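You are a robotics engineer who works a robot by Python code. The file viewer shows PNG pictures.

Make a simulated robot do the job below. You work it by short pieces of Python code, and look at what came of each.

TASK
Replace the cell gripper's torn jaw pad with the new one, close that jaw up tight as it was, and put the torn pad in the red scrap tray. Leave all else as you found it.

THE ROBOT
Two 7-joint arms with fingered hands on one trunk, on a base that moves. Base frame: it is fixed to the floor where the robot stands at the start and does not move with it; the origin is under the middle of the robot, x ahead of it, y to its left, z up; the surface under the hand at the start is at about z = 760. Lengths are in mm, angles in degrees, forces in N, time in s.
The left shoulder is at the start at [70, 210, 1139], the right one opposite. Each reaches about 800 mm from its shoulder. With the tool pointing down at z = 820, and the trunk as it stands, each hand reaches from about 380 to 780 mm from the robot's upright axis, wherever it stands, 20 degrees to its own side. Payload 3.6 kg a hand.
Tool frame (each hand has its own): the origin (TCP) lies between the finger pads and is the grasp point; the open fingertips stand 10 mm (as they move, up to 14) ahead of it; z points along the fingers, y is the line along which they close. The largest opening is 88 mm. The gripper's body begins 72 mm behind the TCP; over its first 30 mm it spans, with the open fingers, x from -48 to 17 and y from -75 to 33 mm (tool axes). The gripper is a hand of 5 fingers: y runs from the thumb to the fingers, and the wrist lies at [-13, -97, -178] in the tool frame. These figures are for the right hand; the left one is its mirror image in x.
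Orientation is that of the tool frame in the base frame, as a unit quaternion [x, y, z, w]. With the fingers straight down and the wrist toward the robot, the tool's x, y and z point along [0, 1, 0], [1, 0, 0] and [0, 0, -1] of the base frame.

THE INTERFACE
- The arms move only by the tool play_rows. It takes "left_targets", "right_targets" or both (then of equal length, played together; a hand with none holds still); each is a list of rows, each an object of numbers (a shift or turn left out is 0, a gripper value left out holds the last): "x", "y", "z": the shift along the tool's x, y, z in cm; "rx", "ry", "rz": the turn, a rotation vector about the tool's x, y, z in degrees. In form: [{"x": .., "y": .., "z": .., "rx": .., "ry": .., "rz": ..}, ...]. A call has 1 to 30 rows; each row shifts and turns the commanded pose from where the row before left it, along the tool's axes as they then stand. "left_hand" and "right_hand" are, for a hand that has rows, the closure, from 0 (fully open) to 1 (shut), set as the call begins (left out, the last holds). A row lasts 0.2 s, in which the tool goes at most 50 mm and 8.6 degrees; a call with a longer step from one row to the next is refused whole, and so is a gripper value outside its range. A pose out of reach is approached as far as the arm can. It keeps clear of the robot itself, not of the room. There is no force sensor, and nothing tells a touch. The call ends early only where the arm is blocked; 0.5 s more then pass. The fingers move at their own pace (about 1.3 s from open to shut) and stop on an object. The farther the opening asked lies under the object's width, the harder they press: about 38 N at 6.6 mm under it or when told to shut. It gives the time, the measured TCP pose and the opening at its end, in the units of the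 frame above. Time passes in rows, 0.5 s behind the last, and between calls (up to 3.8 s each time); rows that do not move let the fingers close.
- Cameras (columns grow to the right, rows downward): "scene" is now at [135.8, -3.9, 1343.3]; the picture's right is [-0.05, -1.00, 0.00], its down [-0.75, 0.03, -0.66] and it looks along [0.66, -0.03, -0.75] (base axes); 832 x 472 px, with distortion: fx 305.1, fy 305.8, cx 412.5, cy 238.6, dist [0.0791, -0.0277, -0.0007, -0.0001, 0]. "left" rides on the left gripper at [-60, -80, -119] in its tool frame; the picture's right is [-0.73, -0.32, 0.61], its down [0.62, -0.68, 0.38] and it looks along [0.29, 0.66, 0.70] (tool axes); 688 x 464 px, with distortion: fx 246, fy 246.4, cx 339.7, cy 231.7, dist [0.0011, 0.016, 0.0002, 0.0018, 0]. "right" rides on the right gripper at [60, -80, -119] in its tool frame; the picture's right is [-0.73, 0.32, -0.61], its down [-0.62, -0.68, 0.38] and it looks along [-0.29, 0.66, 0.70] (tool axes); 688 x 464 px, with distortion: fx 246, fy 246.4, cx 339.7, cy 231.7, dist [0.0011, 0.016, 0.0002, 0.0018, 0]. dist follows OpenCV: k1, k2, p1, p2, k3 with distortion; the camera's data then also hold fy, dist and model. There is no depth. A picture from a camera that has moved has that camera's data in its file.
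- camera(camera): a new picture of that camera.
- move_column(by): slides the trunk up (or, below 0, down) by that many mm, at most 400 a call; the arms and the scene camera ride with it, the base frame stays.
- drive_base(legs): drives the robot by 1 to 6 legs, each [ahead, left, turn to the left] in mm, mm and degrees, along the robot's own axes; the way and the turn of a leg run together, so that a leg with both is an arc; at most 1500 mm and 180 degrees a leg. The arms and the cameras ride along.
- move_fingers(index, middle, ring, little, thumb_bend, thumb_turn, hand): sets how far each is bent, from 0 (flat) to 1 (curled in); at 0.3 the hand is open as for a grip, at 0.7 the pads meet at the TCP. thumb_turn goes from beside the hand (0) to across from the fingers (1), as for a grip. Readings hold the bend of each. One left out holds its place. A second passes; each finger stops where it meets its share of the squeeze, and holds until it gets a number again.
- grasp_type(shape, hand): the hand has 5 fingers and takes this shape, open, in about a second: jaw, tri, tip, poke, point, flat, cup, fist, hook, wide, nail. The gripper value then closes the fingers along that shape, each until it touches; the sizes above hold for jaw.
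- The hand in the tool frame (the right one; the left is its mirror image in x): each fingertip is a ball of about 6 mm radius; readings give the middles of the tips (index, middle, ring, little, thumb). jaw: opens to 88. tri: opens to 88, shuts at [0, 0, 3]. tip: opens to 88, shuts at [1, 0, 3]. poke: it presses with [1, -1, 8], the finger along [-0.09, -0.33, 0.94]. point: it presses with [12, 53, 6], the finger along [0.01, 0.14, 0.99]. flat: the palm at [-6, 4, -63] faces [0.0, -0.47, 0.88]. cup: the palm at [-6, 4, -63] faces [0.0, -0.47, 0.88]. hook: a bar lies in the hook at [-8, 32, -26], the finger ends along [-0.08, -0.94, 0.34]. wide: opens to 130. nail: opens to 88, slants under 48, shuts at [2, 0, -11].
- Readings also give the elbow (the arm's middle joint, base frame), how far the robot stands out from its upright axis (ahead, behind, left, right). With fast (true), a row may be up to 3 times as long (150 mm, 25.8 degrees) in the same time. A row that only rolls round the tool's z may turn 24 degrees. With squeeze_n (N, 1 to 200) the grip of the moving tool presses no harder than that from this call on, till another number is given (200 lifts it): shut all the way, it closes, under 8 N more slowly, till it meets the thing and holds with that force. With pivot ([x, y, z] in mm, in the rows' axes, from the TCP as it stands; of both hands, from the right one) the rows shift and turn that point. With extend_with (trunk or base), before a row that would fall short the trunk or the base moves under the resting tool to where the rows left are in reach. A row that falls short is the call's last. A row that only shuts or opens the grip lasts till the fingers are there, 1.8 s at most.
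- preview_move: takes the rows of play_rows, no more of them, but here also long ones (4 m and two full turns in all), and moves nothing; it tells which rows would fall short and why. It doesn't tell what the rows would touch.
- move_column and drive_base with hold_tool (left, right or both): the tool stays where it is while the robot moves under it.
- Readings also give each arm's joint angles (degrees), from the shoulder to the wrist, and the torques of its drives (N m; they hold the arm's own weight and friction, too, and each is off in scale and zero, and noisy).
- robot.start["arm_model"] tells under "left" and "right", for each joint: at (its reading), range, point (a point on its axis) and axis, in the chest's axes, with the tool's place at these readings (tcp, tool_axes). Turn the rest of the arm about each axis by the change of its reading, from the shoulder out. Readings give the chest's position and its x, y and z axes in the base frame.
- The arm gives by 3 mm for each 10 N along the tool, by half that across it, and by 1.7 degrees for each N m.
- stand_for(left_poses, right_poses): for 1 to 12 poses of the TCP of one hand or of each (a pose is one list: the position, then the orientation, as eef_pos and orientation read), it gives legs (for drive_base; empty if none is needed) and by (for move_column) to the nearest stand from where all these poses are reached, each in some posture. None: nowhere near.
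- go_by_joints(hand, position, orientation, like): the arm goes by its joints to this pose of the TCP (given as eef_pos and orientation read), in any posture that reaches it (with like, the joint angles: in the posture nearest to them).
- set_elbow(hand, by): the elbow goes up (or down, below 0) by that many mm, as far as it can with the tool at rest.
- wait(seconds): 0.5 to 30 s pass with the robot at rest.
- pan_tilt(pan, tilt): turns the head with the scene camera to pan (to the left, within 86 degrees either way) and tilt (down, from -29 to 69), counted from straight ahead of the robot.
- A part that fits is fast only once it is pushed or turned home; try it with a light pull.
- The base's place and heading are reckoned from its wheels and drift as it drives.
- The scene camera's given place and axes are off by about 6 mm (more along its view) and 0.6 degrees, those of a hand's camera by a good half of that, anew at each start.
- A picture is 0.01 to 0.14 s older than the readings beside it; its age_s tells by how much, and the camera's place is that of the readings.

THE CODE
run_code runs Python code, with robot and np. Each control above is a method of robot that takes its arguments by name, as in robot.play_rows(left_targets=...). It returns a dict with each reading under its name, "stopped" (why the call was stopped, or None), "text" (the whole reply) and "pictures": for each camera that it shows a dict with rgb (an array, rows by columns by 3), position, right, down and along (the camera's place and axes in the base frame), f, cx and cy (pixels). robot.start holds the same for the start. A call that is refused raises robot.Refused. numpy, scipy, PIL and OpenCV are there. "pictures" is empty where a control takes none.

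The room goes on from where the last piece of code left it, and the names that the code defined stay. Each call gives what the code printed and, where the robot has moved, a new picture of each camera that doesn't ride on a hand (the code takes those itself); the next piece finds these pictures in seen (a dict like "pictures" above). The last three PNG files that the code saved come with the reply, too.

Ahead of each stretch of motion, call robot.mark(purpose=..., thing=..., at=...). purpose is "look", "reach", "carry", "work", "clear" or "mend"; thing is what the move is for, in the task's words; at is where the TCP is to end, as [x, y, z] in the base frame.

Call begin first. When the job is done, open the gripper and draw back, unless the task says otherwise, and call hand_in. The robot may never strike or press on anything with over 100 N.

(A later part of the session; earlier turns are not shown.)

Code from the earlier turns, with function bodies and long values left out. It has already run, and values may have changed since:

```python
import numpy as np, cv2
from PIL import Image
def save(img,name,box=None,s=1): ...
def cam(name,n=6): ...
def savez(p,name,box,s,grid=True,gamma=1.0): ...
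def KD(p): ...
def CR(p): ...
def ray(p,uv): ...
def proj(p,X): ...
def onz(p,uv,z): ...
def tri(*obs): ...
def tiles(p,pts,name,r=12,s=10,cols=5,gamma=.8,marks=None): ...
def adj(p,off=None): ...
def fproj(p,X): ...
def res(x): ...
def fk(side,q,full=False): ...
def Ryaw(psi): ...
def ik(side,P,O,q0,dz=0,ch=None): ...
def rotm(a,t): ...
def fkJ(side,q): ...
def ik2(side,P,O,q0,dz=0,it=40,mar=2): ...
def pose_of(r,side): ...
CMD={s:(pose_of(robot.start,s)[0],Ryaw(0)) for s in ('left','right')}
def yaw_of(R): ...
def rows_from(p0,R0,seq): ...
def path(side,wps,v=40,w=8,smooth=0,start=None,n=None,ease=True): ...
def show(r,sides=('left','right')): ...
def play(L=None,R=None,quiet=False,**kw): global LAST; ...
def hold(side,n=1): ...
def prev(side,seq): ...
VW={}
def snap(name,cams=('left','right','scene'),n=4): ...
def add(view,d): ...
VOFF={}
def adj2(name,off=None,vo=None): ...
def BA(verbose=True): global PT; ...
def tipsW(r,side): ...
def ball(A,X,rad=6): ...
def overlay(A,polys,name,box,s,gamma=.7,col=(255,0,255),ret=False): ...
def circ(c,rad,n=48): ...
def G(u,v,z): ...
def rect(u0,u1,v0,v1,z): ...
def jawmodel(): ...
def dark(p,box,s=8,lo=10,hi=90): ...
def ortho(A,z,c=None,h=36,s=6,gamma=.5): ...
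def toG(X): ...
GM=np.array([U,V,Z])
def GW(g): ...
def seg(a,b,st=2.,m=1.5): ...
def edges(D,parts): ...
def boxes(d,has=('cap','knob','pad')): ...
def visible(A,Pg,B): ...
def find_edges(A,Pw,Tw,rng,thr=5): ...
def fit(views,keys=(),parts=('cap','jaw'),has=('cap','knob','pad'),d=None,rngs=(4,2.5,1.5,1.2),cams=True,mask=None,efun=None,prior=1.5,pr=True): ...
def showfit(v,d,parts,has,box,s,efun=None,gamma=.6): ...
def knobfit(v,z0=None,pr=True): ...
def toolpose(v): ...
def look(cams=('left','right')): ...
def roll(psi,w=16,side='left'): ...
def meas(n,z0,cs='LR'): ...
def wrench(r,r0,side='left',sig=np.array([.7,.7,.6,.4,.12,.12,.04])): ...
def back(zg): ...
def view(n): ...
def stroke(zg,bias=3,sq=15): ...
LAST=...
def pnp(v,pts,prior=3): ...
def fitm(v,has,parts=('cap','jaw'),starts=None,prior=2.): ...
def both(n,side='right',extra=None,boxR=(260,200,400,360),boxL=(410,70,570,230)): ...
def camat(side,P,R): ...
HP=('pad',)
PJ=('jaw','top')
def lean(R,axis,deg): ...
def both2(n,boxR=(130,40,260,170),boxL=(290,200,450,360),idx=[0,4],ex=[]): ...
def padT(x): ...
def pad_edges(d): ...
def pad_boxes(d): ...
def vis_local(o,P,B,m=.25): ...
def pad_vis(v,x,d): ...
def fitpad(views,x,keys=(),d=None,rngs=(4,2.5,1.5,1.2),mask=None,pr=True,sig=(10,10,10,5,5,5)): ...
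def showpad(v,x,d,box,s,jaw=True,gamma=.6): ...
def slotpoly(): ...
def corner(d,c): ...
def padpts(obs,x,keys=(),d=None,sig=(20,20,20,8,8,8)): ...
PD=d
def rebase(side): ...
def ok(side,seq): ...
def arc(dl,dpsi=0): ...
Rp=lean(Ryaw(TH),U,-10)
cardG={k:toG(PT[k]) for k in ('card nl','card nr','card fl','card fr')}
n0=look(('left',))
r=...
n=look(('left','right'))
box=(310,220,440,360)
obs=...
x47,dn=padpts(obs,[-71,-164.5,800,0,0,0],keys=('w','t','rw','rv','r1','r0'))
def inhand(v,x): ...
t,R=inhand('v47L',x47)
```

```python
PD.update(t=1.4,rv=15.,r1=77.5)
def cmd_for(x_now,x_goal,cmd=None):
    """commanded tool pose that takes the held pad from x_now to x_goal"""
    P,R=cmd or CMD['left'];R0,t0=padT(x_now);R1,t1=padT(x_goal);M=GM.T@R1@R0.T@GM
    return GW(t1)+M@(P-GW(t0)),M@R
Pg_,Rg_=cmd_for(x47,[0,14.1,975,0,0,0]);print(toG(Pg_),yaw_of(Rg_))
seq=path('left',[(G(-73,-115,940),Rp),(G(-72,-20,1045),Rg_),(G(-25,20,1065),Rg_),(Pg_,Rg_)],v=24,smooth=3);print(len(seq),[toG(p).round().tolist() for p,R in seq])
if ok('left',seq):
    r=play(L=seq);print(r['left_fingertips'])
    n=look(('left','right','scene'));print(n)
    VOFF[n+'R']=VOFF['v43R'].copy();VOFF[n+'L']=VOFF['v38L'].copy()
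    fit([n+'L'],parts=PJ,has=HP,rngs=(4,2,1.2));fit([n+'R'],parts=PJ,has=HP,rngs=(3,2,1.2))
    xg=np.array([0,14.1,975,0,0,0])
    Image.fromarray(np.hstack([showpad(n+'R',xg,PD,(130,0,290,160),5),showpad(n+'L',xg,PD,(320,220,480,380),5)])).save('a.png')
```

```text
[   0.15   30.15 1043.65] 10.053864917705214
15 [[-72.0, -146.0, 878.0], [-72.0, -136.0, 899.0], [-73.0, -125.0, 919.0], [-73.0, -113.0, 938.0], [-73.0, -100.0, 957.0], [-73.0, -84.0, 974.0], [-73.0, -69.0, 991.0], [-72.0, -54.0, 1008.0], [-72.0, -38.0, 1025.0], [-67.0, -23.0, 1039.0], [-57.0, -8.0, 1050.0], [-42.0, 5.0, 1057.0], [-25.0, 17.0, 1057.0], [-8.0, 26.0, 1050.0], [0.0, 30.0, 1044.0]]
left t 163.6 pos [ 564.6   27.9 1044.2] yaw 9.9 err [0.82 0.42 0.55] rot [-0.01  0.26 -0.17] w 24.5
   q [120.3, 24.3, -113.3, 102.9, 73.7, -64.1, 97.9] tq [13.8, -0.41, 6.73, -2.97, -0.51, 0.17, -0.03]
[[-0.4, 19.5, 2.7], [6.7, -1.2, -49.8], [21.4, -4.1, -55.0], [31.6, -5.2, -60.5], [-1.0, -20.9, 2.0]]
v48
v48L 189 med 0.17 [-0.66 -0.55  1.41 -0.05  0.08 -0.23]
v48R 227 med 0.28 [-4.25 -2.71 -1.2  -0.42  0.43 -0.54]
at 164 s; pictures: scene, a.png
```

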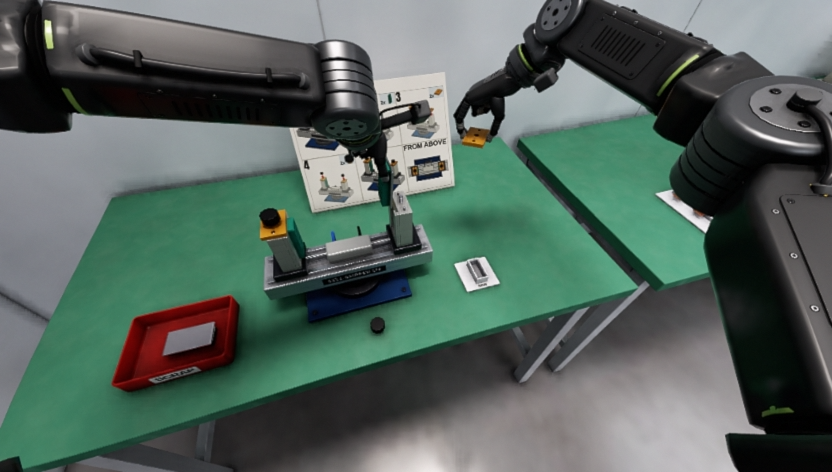

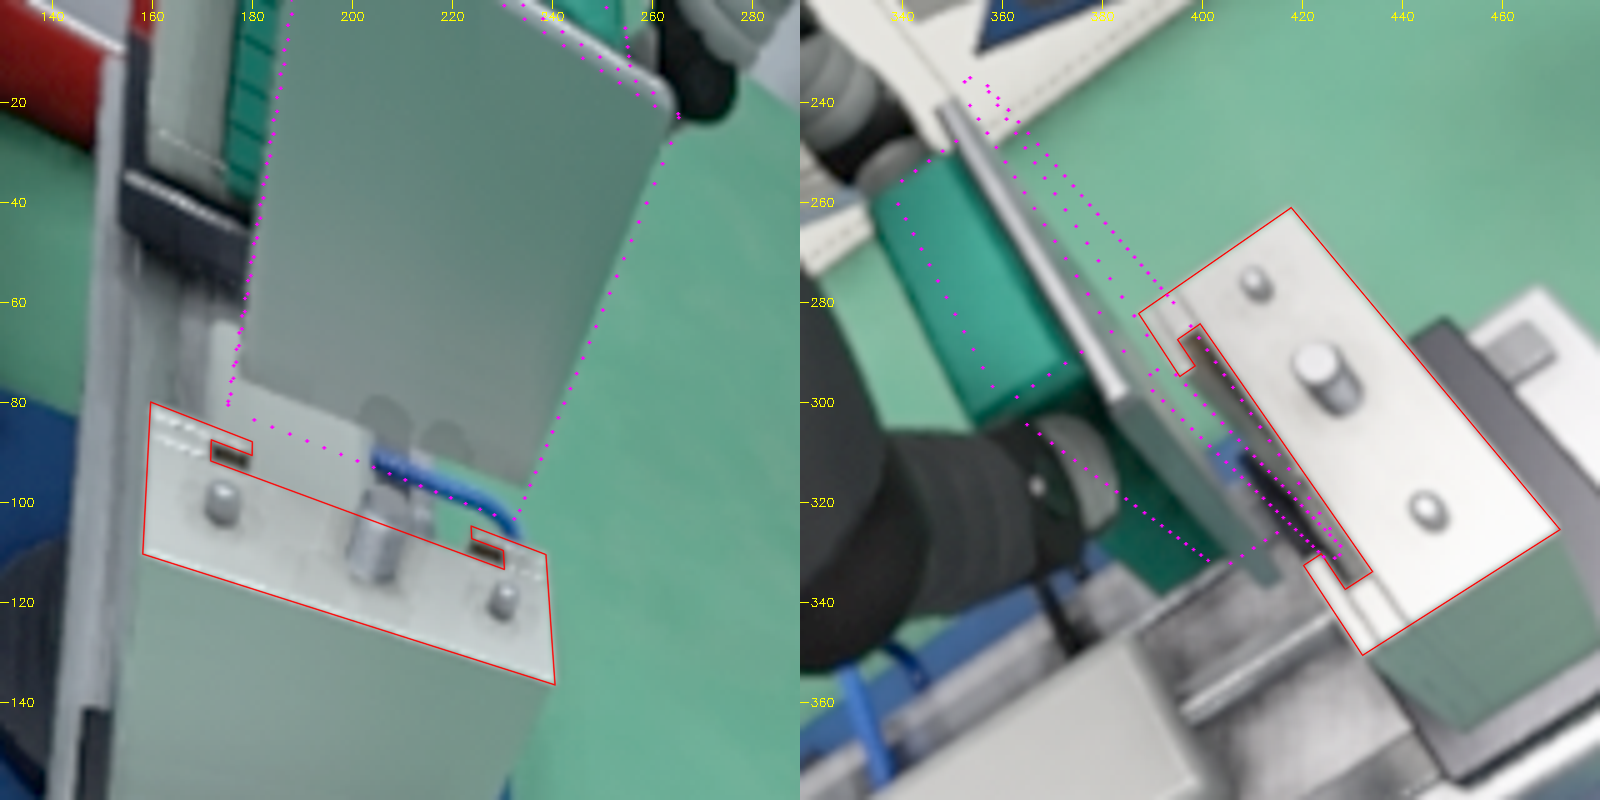

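```python
savez(VW['v48L'],'a.png',(325,230,445,350),9,gamma=.7);savez(VW['v48R'],'b.png',(150,0,280,140),8,gamma=.9)
```

```text
at 164 s; pictures: a.png, b.png
```

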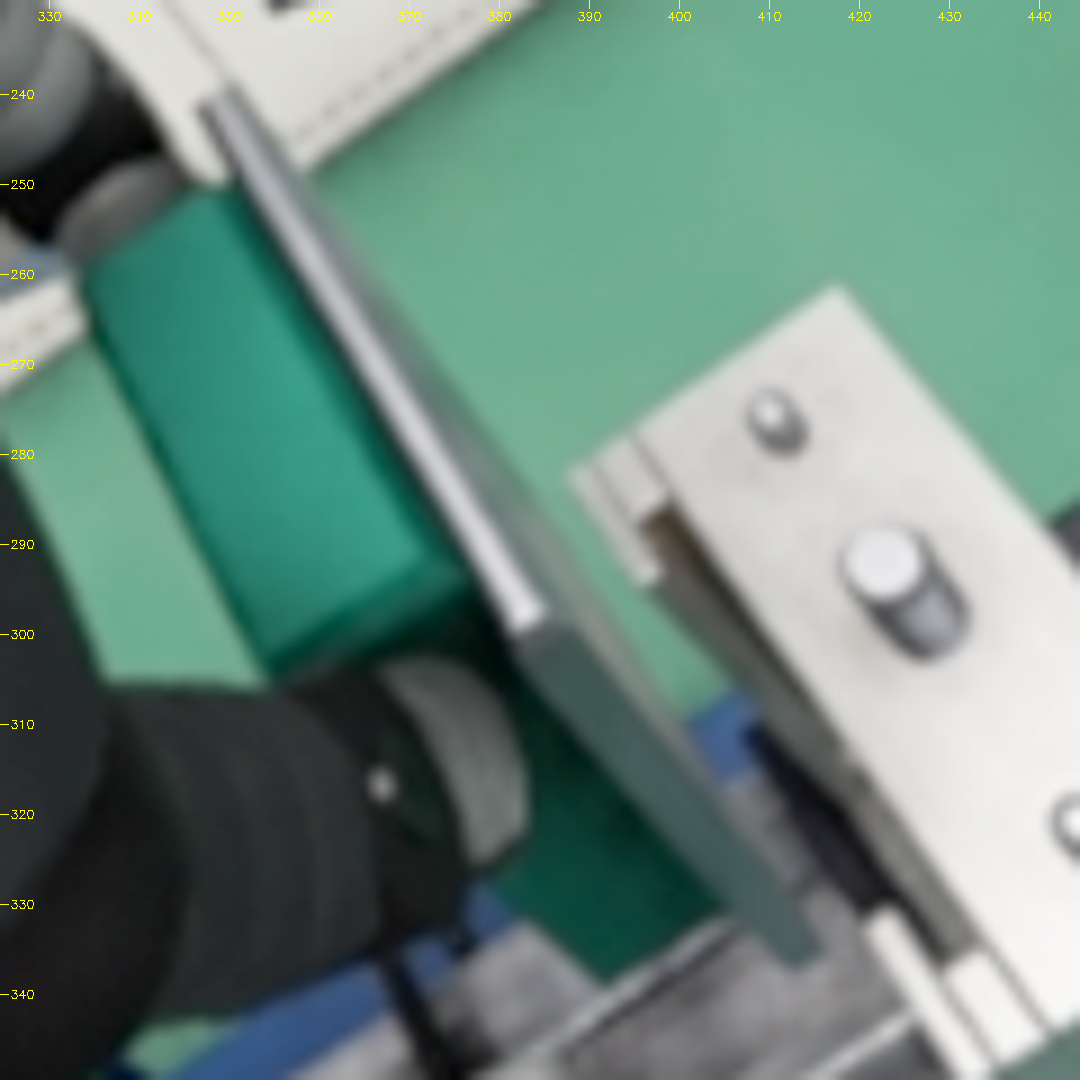

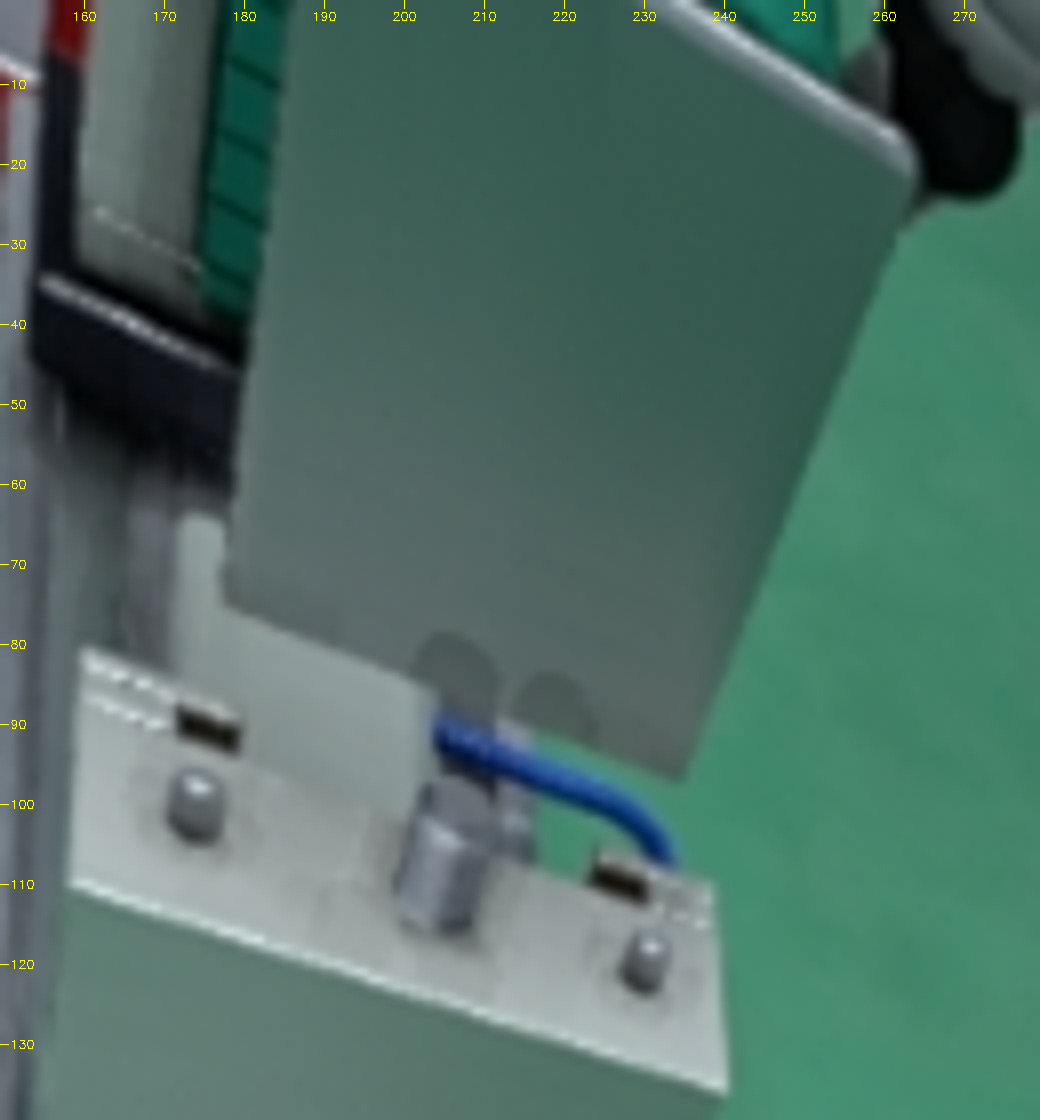

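```python
obs=[('v48L',('p',1,-1,1),(350.2,238.8)),('v48L',('p',1,1,1),(346.3,241.3)),('v48L',('p',-1,-1,1),(385.5,297.3)),('v48L',('p',-1,1,1),(381.3,300.2)),('v48L',('r',1,1,1),(332.7,261)),('v48L',('r',-1,1,1),(354.5,305)),('v48L',('p',-1,-1,0),(416.3,335.2)),('v48L',('p',-1,1,0),(413,337.7)),('v48L',('r',-1,1,0),(392,339)),
('v48R',('p',-1,-1,0),(177.2,75)),('v48R',('p',1,-1,0),(234.8,97.3)),('v48R',('p',1,-1,1),(264.8,21.8)),('v48R',('p',1,1,1),(263,17))]
x48,dn=padpts(obs,[0,20,975,0,0,0],keys=('w','t','H','rw','rv','r1','r0'))
x48b,dn2=fitpad(['v48L','v48R'],x48,d=dn,rngs=(1.2,1),keys=('w','t','H','rw','rv','r1','r0'))
Image.fromarray(np.hstack([showpad('v48R',x48b,dn2,(130,0,290,160),5),showpad('v48L',x48b,dn2,(320,220,480,380),5)])).save('a.png')
t,R=inhand('v48L',x48);print(t,[R.T@(np.array(f)-t) for f in np.array(LAST['left_fingertips'])[[0,4]]])
```

```text
pts [  1.49  23.79 974.45   4.09  -0.98  -0.11] {'w': 22.16, 't': 1.48, 'H': 77.86, 'rw': 15.96, 'rv': 14.71, 'r1': 76.71, 'r0': 1.23} res [-0.1 -0.2 -0.2 -0.1  0.7  0.1 -0.1  0.4 -0.1  0.  -0.1  0.2 -0.1  0.  -0.3 -0.3  0.3 -0.4  0.5 -0.1 -1.6 -0.1 -0.4 -0.8  1.2  1. ] sd [0.16 0.22 0.35 0.16 0.13 0.25]
pad [  1.81  23.91 974.59   4.18  -1.79   0.08] {'w': 23.01, 't': 1.93, 'H': 76.99, 'rw': 15.91, 'rv': 14.85, 'r1': 77.97, 'r0': -0.26} sd [0.06 0.05 0.1  0.05 0.08 0.07]
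[ 5.83 -2.93 69.18] [array([21.5 ,  9.2 , 66.45]), array([-18.84,  11.63,  66.28])]
at 164 s; pictures: a.png
```

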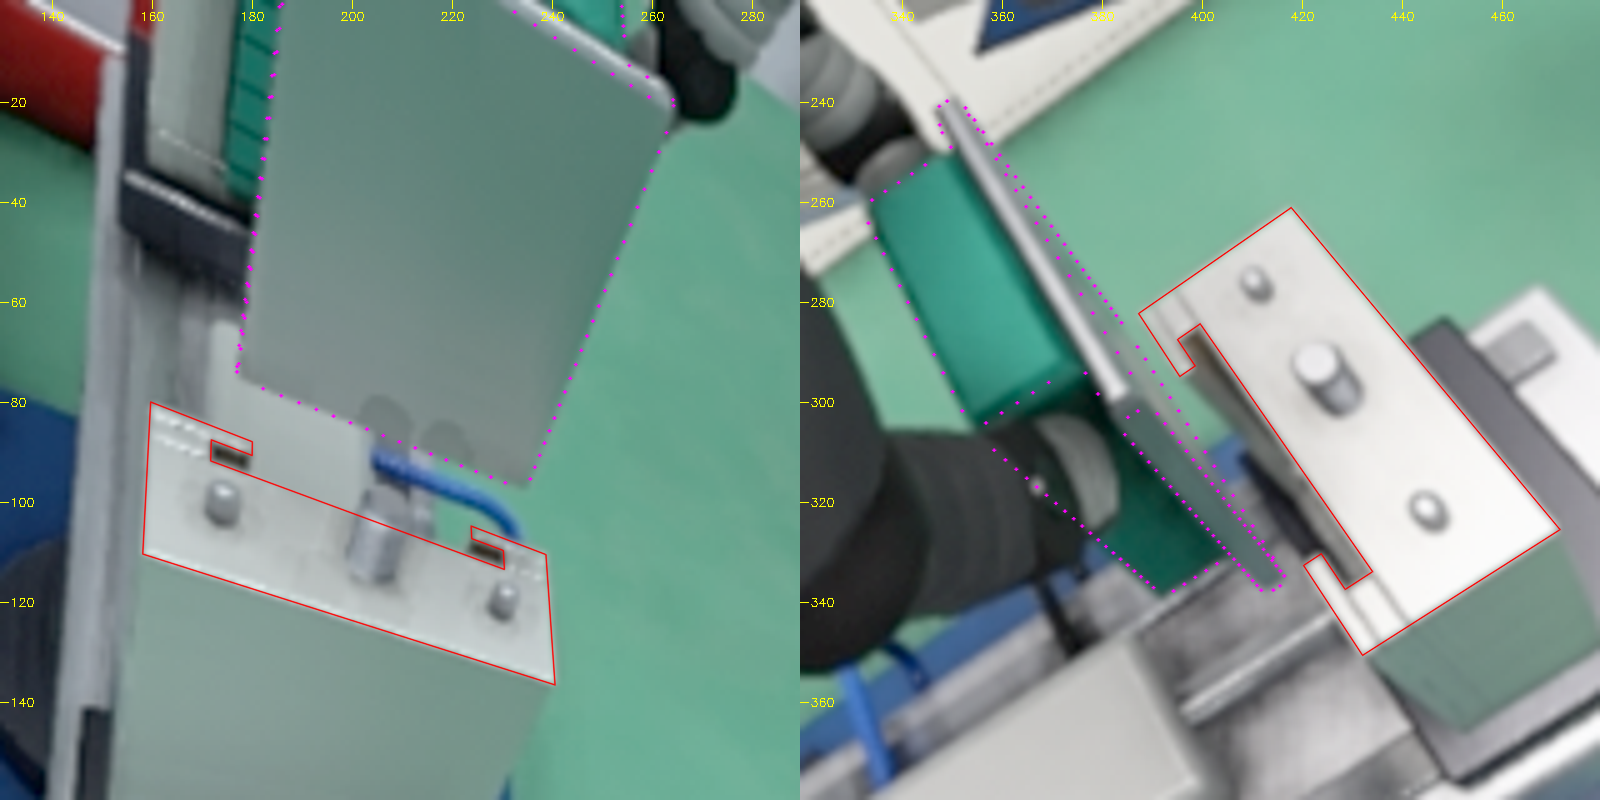

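```python
PD.update(w=22.3,t=1.5,H=78.,rw=16.,rv=14.8,r0=1.2,r1=76.8)
rr=robot.camera(camera='left');print(rr.get('clock'),rr['text'][:300])
p=cam('left',4);a=VW['v48L']['rgb'].astype(float);b=p['rgb'].astype(float)
for box in [(385,315,425,345),(335,235,365,265),(410,280,440,310)]:
    f=lambda im:cv2.cvtColor(im[box[1]:box[3],box[0]:box[2]].astype(np.float32),cv2.COLOR_RGB2GRAY)
    w=np.eye(2,3,dtype=np.float32);cc,w=cv2.findTransformECC(f(a),f(b),w,cv2.MOTION_TRANSLATION,(3,50,1e-5),None,1);print(box,round(cc,3),w[:,2])
```

```text
None taken
(385, 315, 425, 345) 1.0 [0.   0.01]
(335, 235, 365, 265) 1.0 [0. 0.]
(410, 280, 440, 310) 1.0 [-0. -0.]
at 164 s; pictures: none, as the robot has not moved
```

```python
xm=np.array([1.6,23.85,974.5,4.1,-1.3,0.])
xg=np.array([0,13.7,967.5,3.5,0,0])
seq=path('left',[cmd_for(xm,xg)],v=5)
r=play(L=seq);print(r['left_fingertips'])
def padlook(xg,prevn):
    n=look(('left','right'));print(n,LAST['clock'])
    VOFF[n+'R']=VOFF[prevn+'R'].copy();VOFF[n+'L']=VOFF[prevn+'L'].copy()
    fit([n+'L'],parts=PJ,has=HP,rngs=(4,2,1.2));fit([n+'R'],parts=PJ,has=HP,rngs=(3,2,1.2))
    return n
n=padlook(xg,'v48')
Image.fromarray(showpad(n+'L',xg,PD,(325,230,445,350),9,gamma=.7)).save('a.png');Image.fromarray(showpad(n+'R',xg,PD,(150,0,280,140),8,gamma=.9)).save('b.png')
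```

```text
left t 164.8 pos [ 565.5   18.6 1036.9] yaw 10.0 err [-0.57  0.26  0.31] rot [ 0.16  0.07 -0.15] w 24.2
   q [118.8, 23.0, -112.9, 101.1, 74.2, -63.6, 97.8] tq [14.29, -0.23, 6.9, -2.96, -0.57, 0.18, 0.02]
[[-0.4, 19.5, 2.7], [6.7, -1.2, -49.8], [21.4, -4.1, -55.0], [31.6, -5.2, -60.5], [1.7, -20.5, 2.4]]
v49 164.8
v49L 182 med 0.15 [-0.07 -0.21  2.03  0.05  0.32  0.04]
v49R 225 med 0.33 [-4.36 -3.32 -0.58 -0.48  0.4  -0.58]
at 165 s; pictures: scene, a.png, b.png
```

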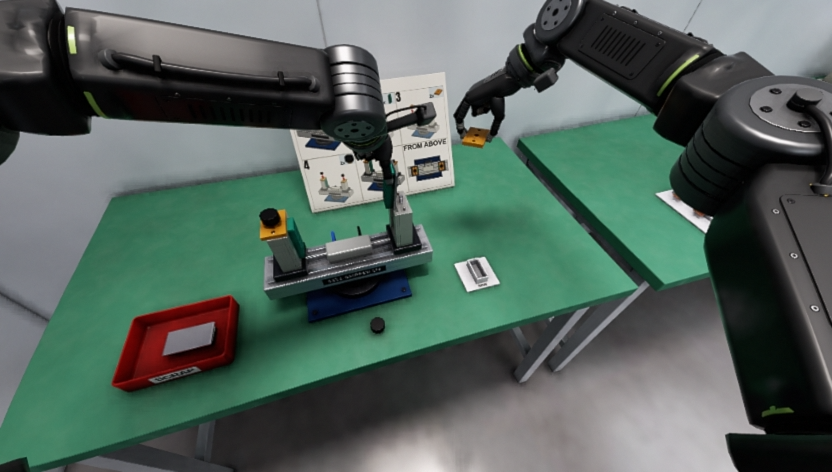

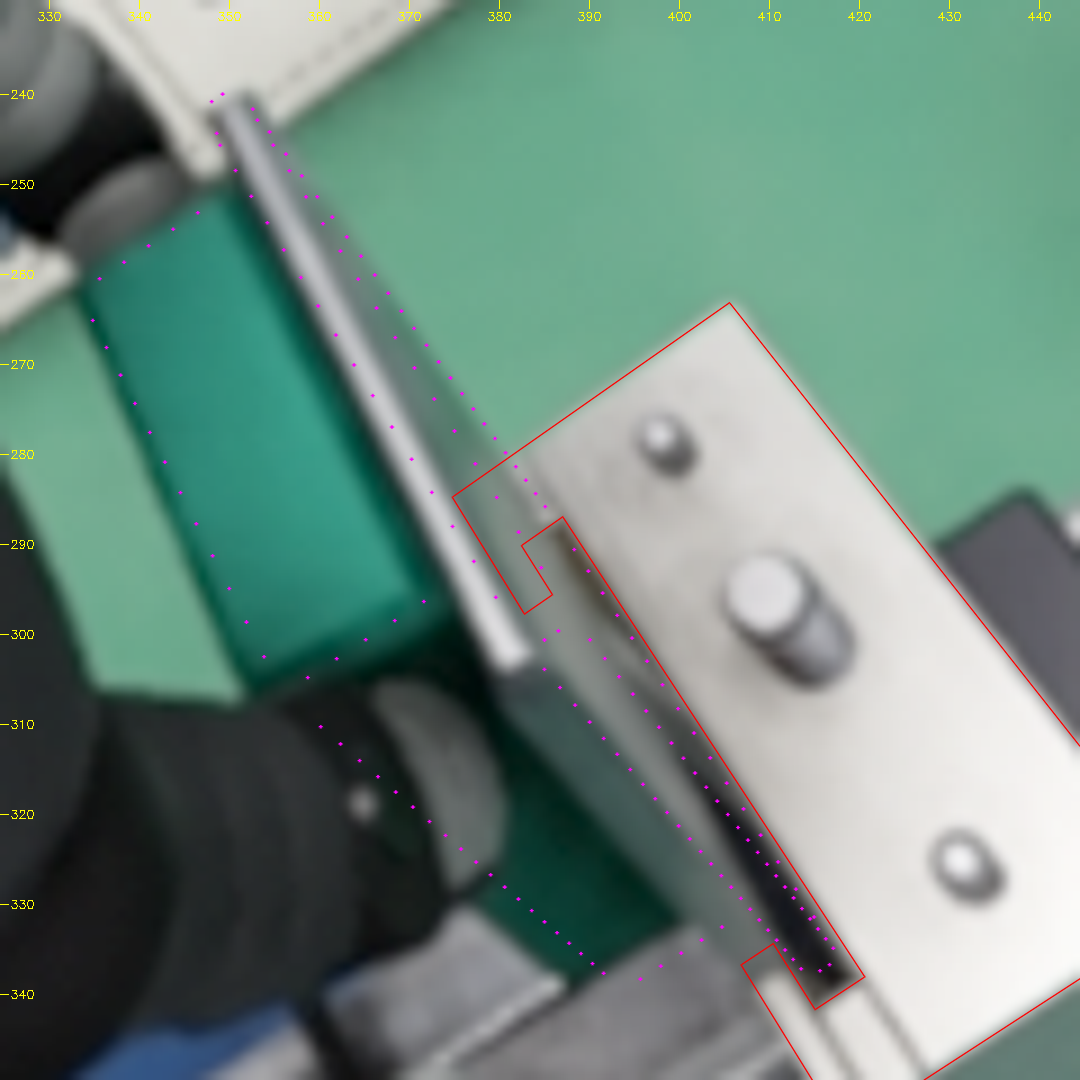

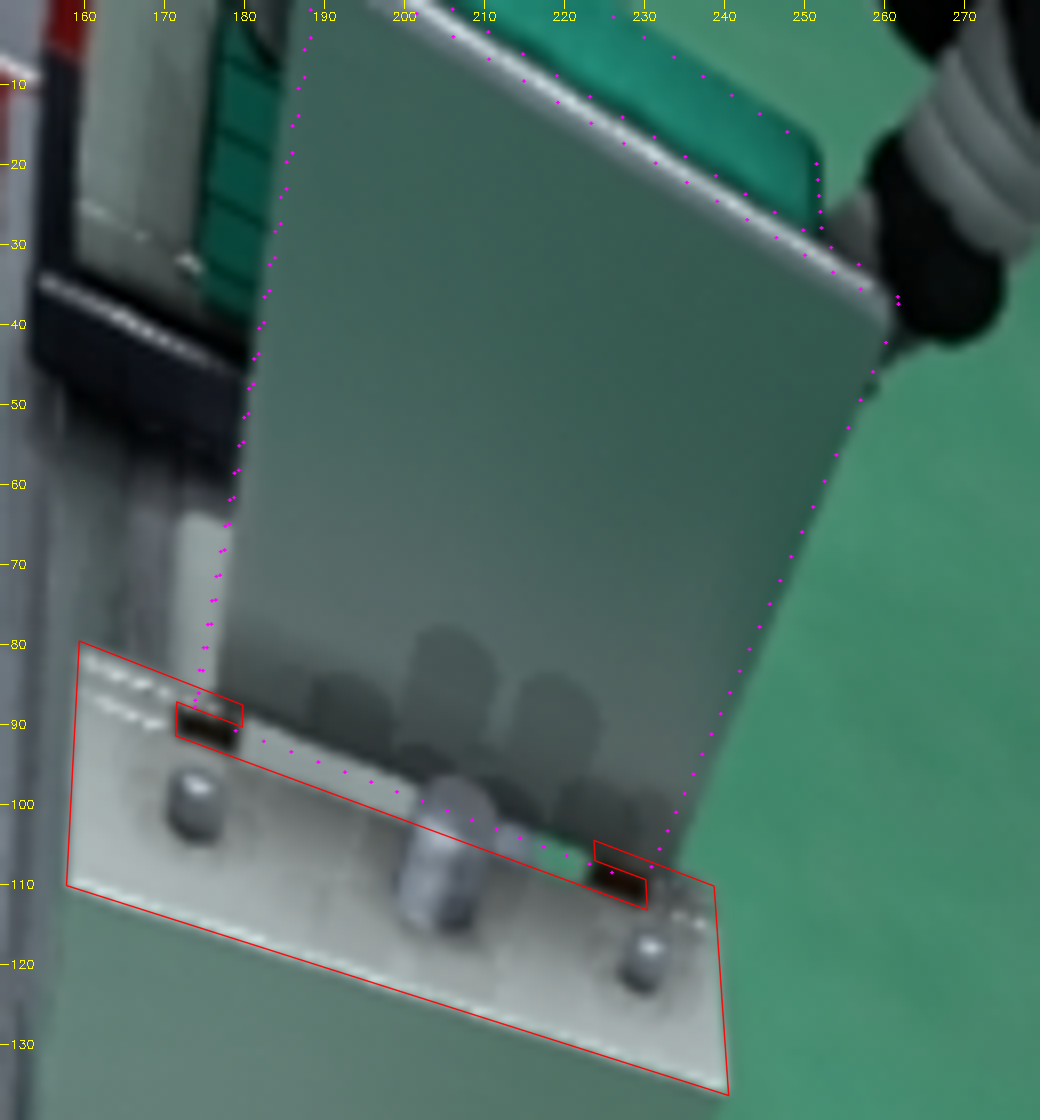

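```python
obs=[('v49L',('p',1,-1,1),(352,239.3)),('v49L',('p',1,1,1),(347.8,242)),('v49L',('p',-1,-1,1),(383.7,302)),('v49L',('p',-1,1,1),(379.5,304.8)),('v49L',('r',1,1,1),(333,260.8)),('v49L',('r',-1,1,1),(352,307.5)),('v49L',('p',-1,-1,0),(412,337)),('v49L',('p',-1,1,0),(408.7,339.3)),('v49L',('r',-1,1,0),(388,339.5)),
('v49R',('p',-1,-1,0),(176.5,88)),('v49R',('p',1,-1,0),(233.5,109.5)),('v49R',('p',1,-1,1),(261.3,40)),('v49R',('p',1,1,1),(260,35.3))]
x49,_=padpts(obs,xg)
x49b,_=fitpad(['v49L','v49R'],x49,rngs=(1.2,1))
Image.fromarray(np.hstack([showpad('v49R',x49,PD,(150,10,280,140),6),showpad('v49L',x49,PD,(325,225,455,355),6)])).save('a.png')
print(LAST['left_bend'])
```

```text
pts [  1.93  16.34 966.82   4.64  -1.28  -3.89] {} res [-0.4 -0.1 -0.5 -0.4  1.1  0.4 -0.1  0.6 -0.2  0.3  0.3  0.3 -0.1 -0.  -0.4 -0.4 -0.1 -0.7 -0.  -0.7 -1.7  0.6  0.2 -0.7  1.5  1.1] sd [0.14 0.18 0.16 0.14 0.11 0.23]
pad [  1.46  16.18 967.05   4.9   -0.93  -3.92] {} sd [0.06 0.05 0.06 0.05 0.06 0.08]
[0.58, 1.0, 1.0, 1.0, 0.6, 1.0]
at 165 s; pictures: a.png
```

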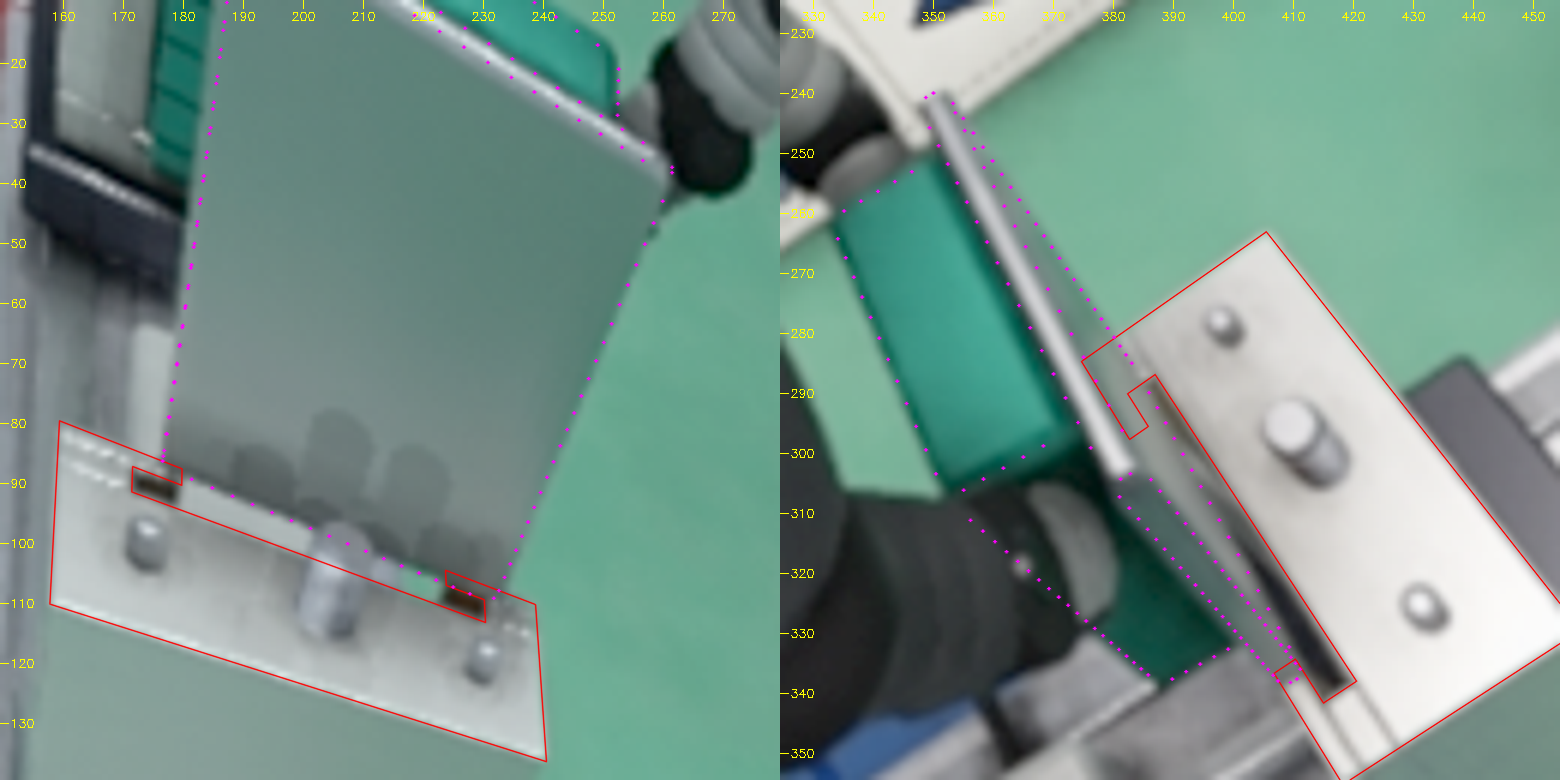

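```python
robot.mark(purpose='work',thing="new pad",at=G(0,26,957).round().tolist())
xm=np.array([1.7,16.25,966.9,4.75,-1.1,-3.9])
r0=LAST
s1=cmd_for(xm,[-.2,13.8,966.6,4.2,1.5,-.4]);s2=cmd_for(xm,[-.2,13.8,962.5,4.2,1.5,-.4])
r=play(L=[s1,s1,s2]);print(r['left_fingertips']);wrench(r,r0)
xg=np.array([-.2,13.8,962.5,4.2,1.5,-.4])
n=padlook(xg,'v49')
Image.fromarray(showpad(n+'L',xg,PD,(325,230,445,350),9,gamma=.7)).save('a.png');Image.fromarray(showpad(n+'R',xg,PD,(150,0,280,140),8,gamma=.9)).save('b.png')
```

```text
left t 165.9 pos [ 568.3   17.8 1031.9] yaw 13.6 err [ 0.99  1.07 -0.26] rot [-0.02  0.16 -0.07] w 24.5
   q [117.9, 22.0, -112.4, 99.1, 76.4, -65.2, 99.6] tq [14.37, 0.56, 6.43, -2.97, -0.47, 0.16, -0.07]
[[-0.4, 19.5, 2.7], [6.7, -1.2, -49.8], [21.4, -4.1, -55.0], [31.6, -5.2, -60.5], [2.0, -20.7, 1.4]]
F [-0.2  1.5 -0. ] M [-0.17  0.1  -0.2 ] sd [1.39 1.33 1.25 0.23 0.23 0.14] res [-0.2  -0.34  0.23  0.03 -0.03 -0.03  0.  ]
v50 165.9
v50L 187 med 0.14 [-0.2   0.69  0.29  0.07  0.28 -0.01]
v50R 221 med 0.32 [-4.43 -3.22 -0.64 -0.46  0.42 -0.58]
at 166 s; pictures: scene, a.png, b.png
```

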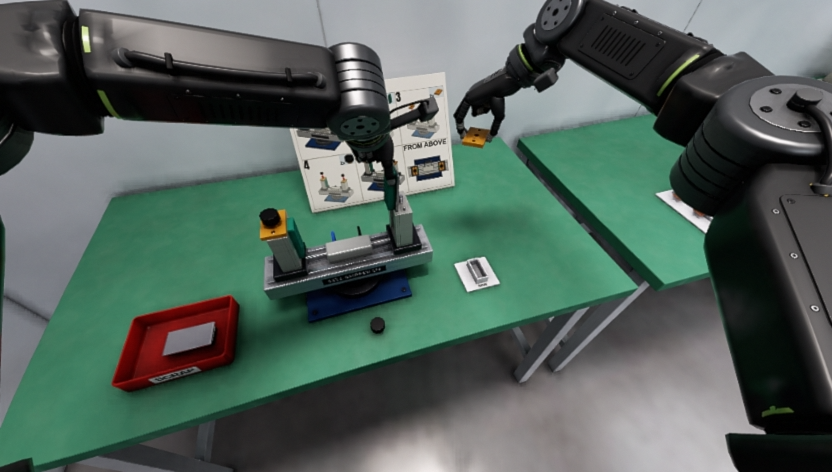

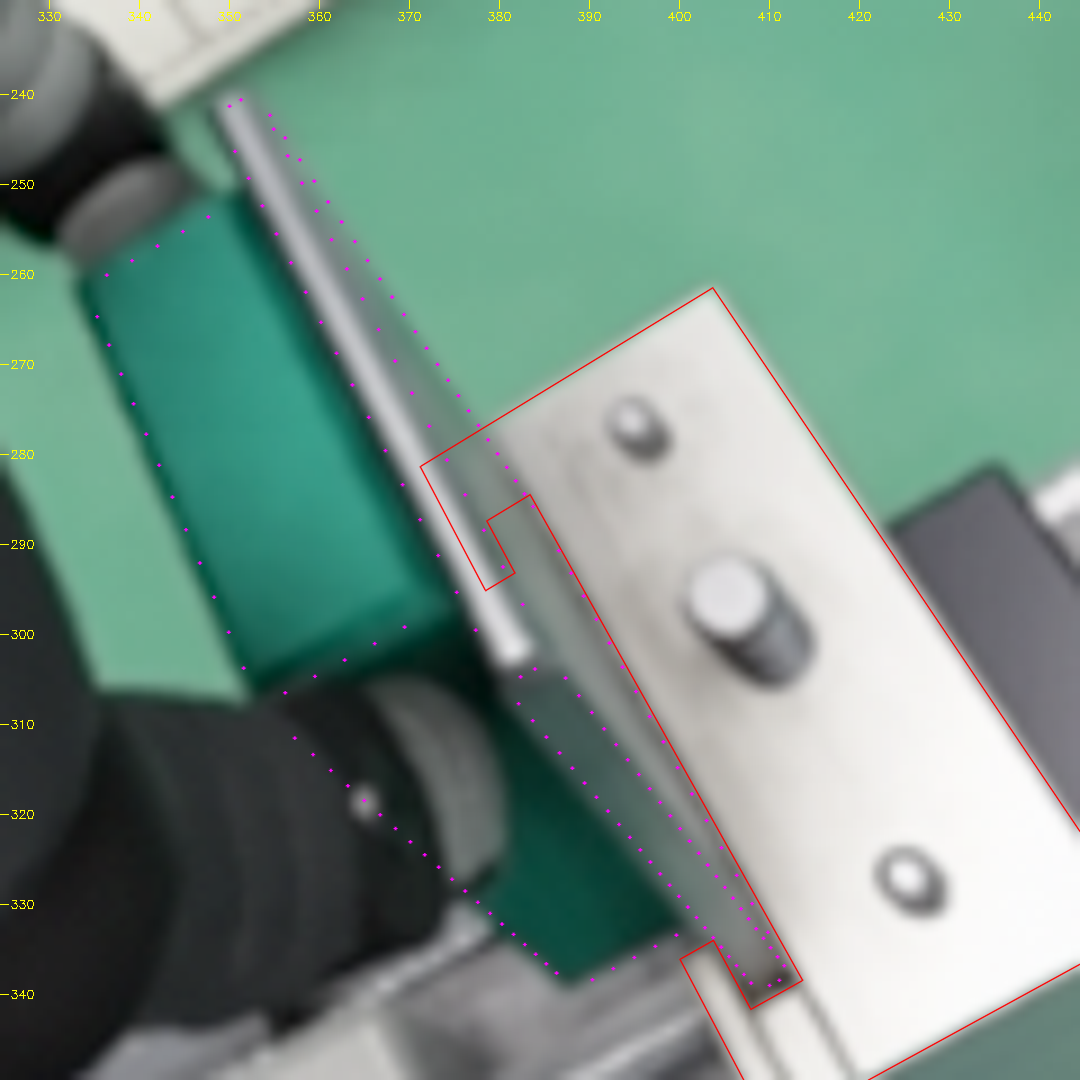

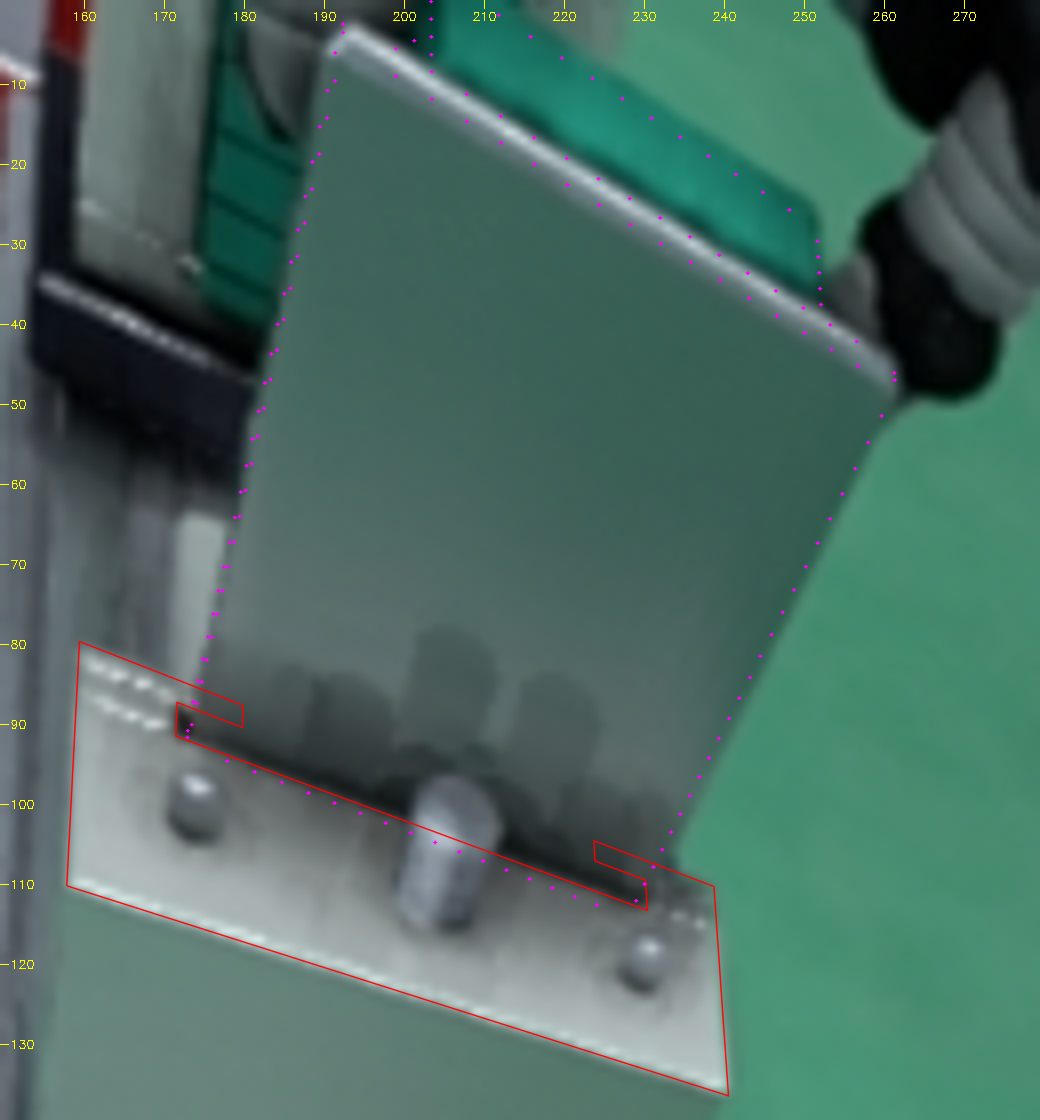

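```python
x50,_=fitpad(['v50L','v50R'],[0.3,14.1,962.8,4.2,1.2,-.4],rngs=(1.5,1))
xm=np.array([0.3,14.1,962.6,4.2,1.2,-.4])
seq=path('left',[cmd_for(xm,[0.1,14.1,957,3.5,.9,-.2]),cmd_for(xm,[0,14.1,947,2,.4,0])],v=4,w=2,ease=False)
r=play(L=seq);print(r['left_fingertips']);wrench(r,r0)
xg=np.array([0,14.1,947,2,.4,0])
n=padlook(xg,'v50')
Image.fromarray(np.hstack([showpad(n+'R',xg,PD,(150,10,280,140),6),showpad(n+'L',xg,PD,(325,225,455,355),6)])).save('a.png')
```

```text
pad [ -0.35  13.21 962.59   3.16   1.34  -0.38] {} sd [0.07 0.05 0.06 0.05 0.07 0.09]
left t 167.5 pos [ 566.9   19.5 1016.9] yaw 13.8 err [1.53 0.51 0.57] rot [-0.1   0.44 -0.28] w 24.6
   q [116.1, 23.6, -113.1, 101.9, 72.0, -63.1, 103.8] tq [13.58, -0.17, 6.41, -2.24, -0.26, 0.23, 0.05]
[[-0.4, 19.5, 2.7], [6.7, -1.2, -49.8], [21.4, -4.1, -55.0], [31.6, -5.2, -60.5], [2.0, -20.7, 1.4]]
F [-1.3  0.1 -1.3] M [-0.12 -0.03  0.  ] sd [1.4  1.36 1.29 0.23 0.23 0.15] res [-0.08 -0.31  0.13 -0.11  0.01 -0.02 -0.  ]
v51 167.5
v51L 184 med 0.21 [-0.56  0.09  1.7  -0.13  0.12 -0.26]
v51R 223 med 0.28 [-4.23 -2.94 -0.88 -0.44  0.41 -0.54]
at 167 s; pictures: scene, a.png
```

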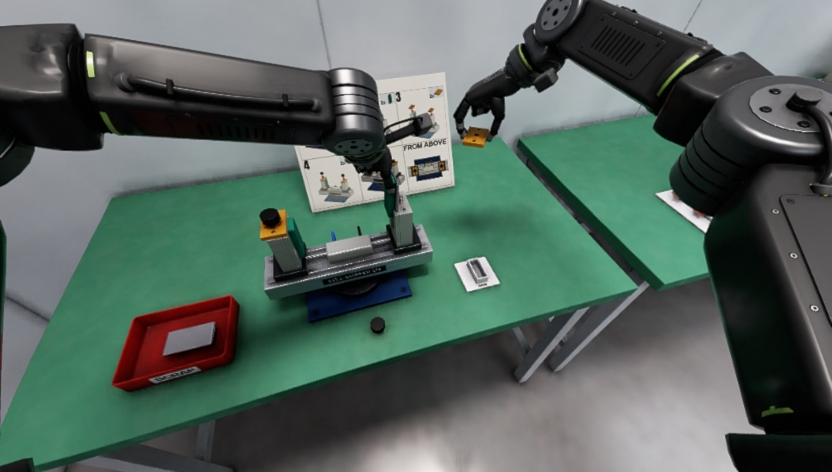

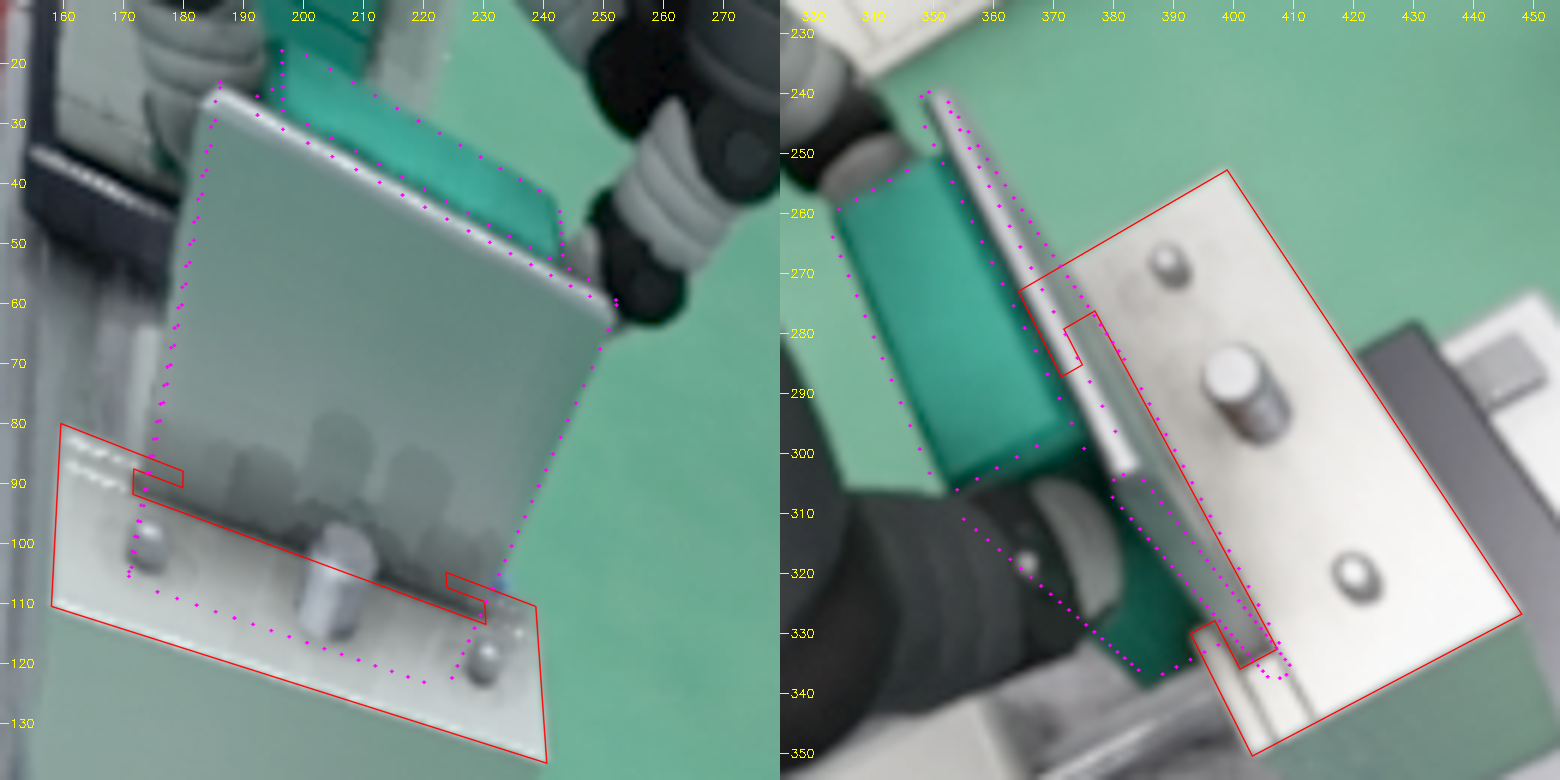

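```python
xm=np.array([0,14.1,947,2,.4,0])
seq=path('left',[cmd_for(xm,[0.2,14.3,930,.6,.2,0]),cmd_for(xm,[0.3,14.4,905,0,0,0])],v=8,w=2)
r=play(L=seq);print(r['left_fingertips']);wrench(r,r0);print(toG(CMD['left'][0]))
xg=np.array([0,14.1,905,0,0,0])
n=padlook(xg,'v51')
Image.fromarray(np.hstack([showpad(n+'R',xg,PD,(150,20,280,150),6),showpad(n+'L',xg,PD,(315,215,445,345),6)])).save('a.png')
```

```text
left t 169.3 pos [565.5  22.  976. ] yaw 13.8 err [0.97 0.42 1.98] rot [ 0.18  0.62 -0.3 ] w 24.3
   q [112.7, 24.2, -116.2, 104.1, 64.9, -59.6, 109.8] tq [12.51, -1.59, 6.32, -1.5, -0.09, 0.44, 0.07]
[[1.2, 19.1, 3.2], [6.7, -1.2, -49.8], [21.4, -4.1, -55.0], [31.6, -5.2, -60.5], [0.3, -21.0, 1.7]]
F [-2.  -2.2 -3.2] M [ 0.03 -0.11  0.14] sd [1.43 1.41 1.37 0.23 0.23 0.15] res [-0.    0.05  0.06 -0.13  0.03  0.01 -0.  ]
[ -0.59  24.24 974.02]
v52 169.3
v52L 174 med 0.15 [-0.07  0.53  2.52 -0.01  0.26  0.07]
v52R 230 med 0.32 [-3.92 -2.03  1.61 -0.31  0.37 -0.48]
at 169 s; pictures: scene, a.png
```

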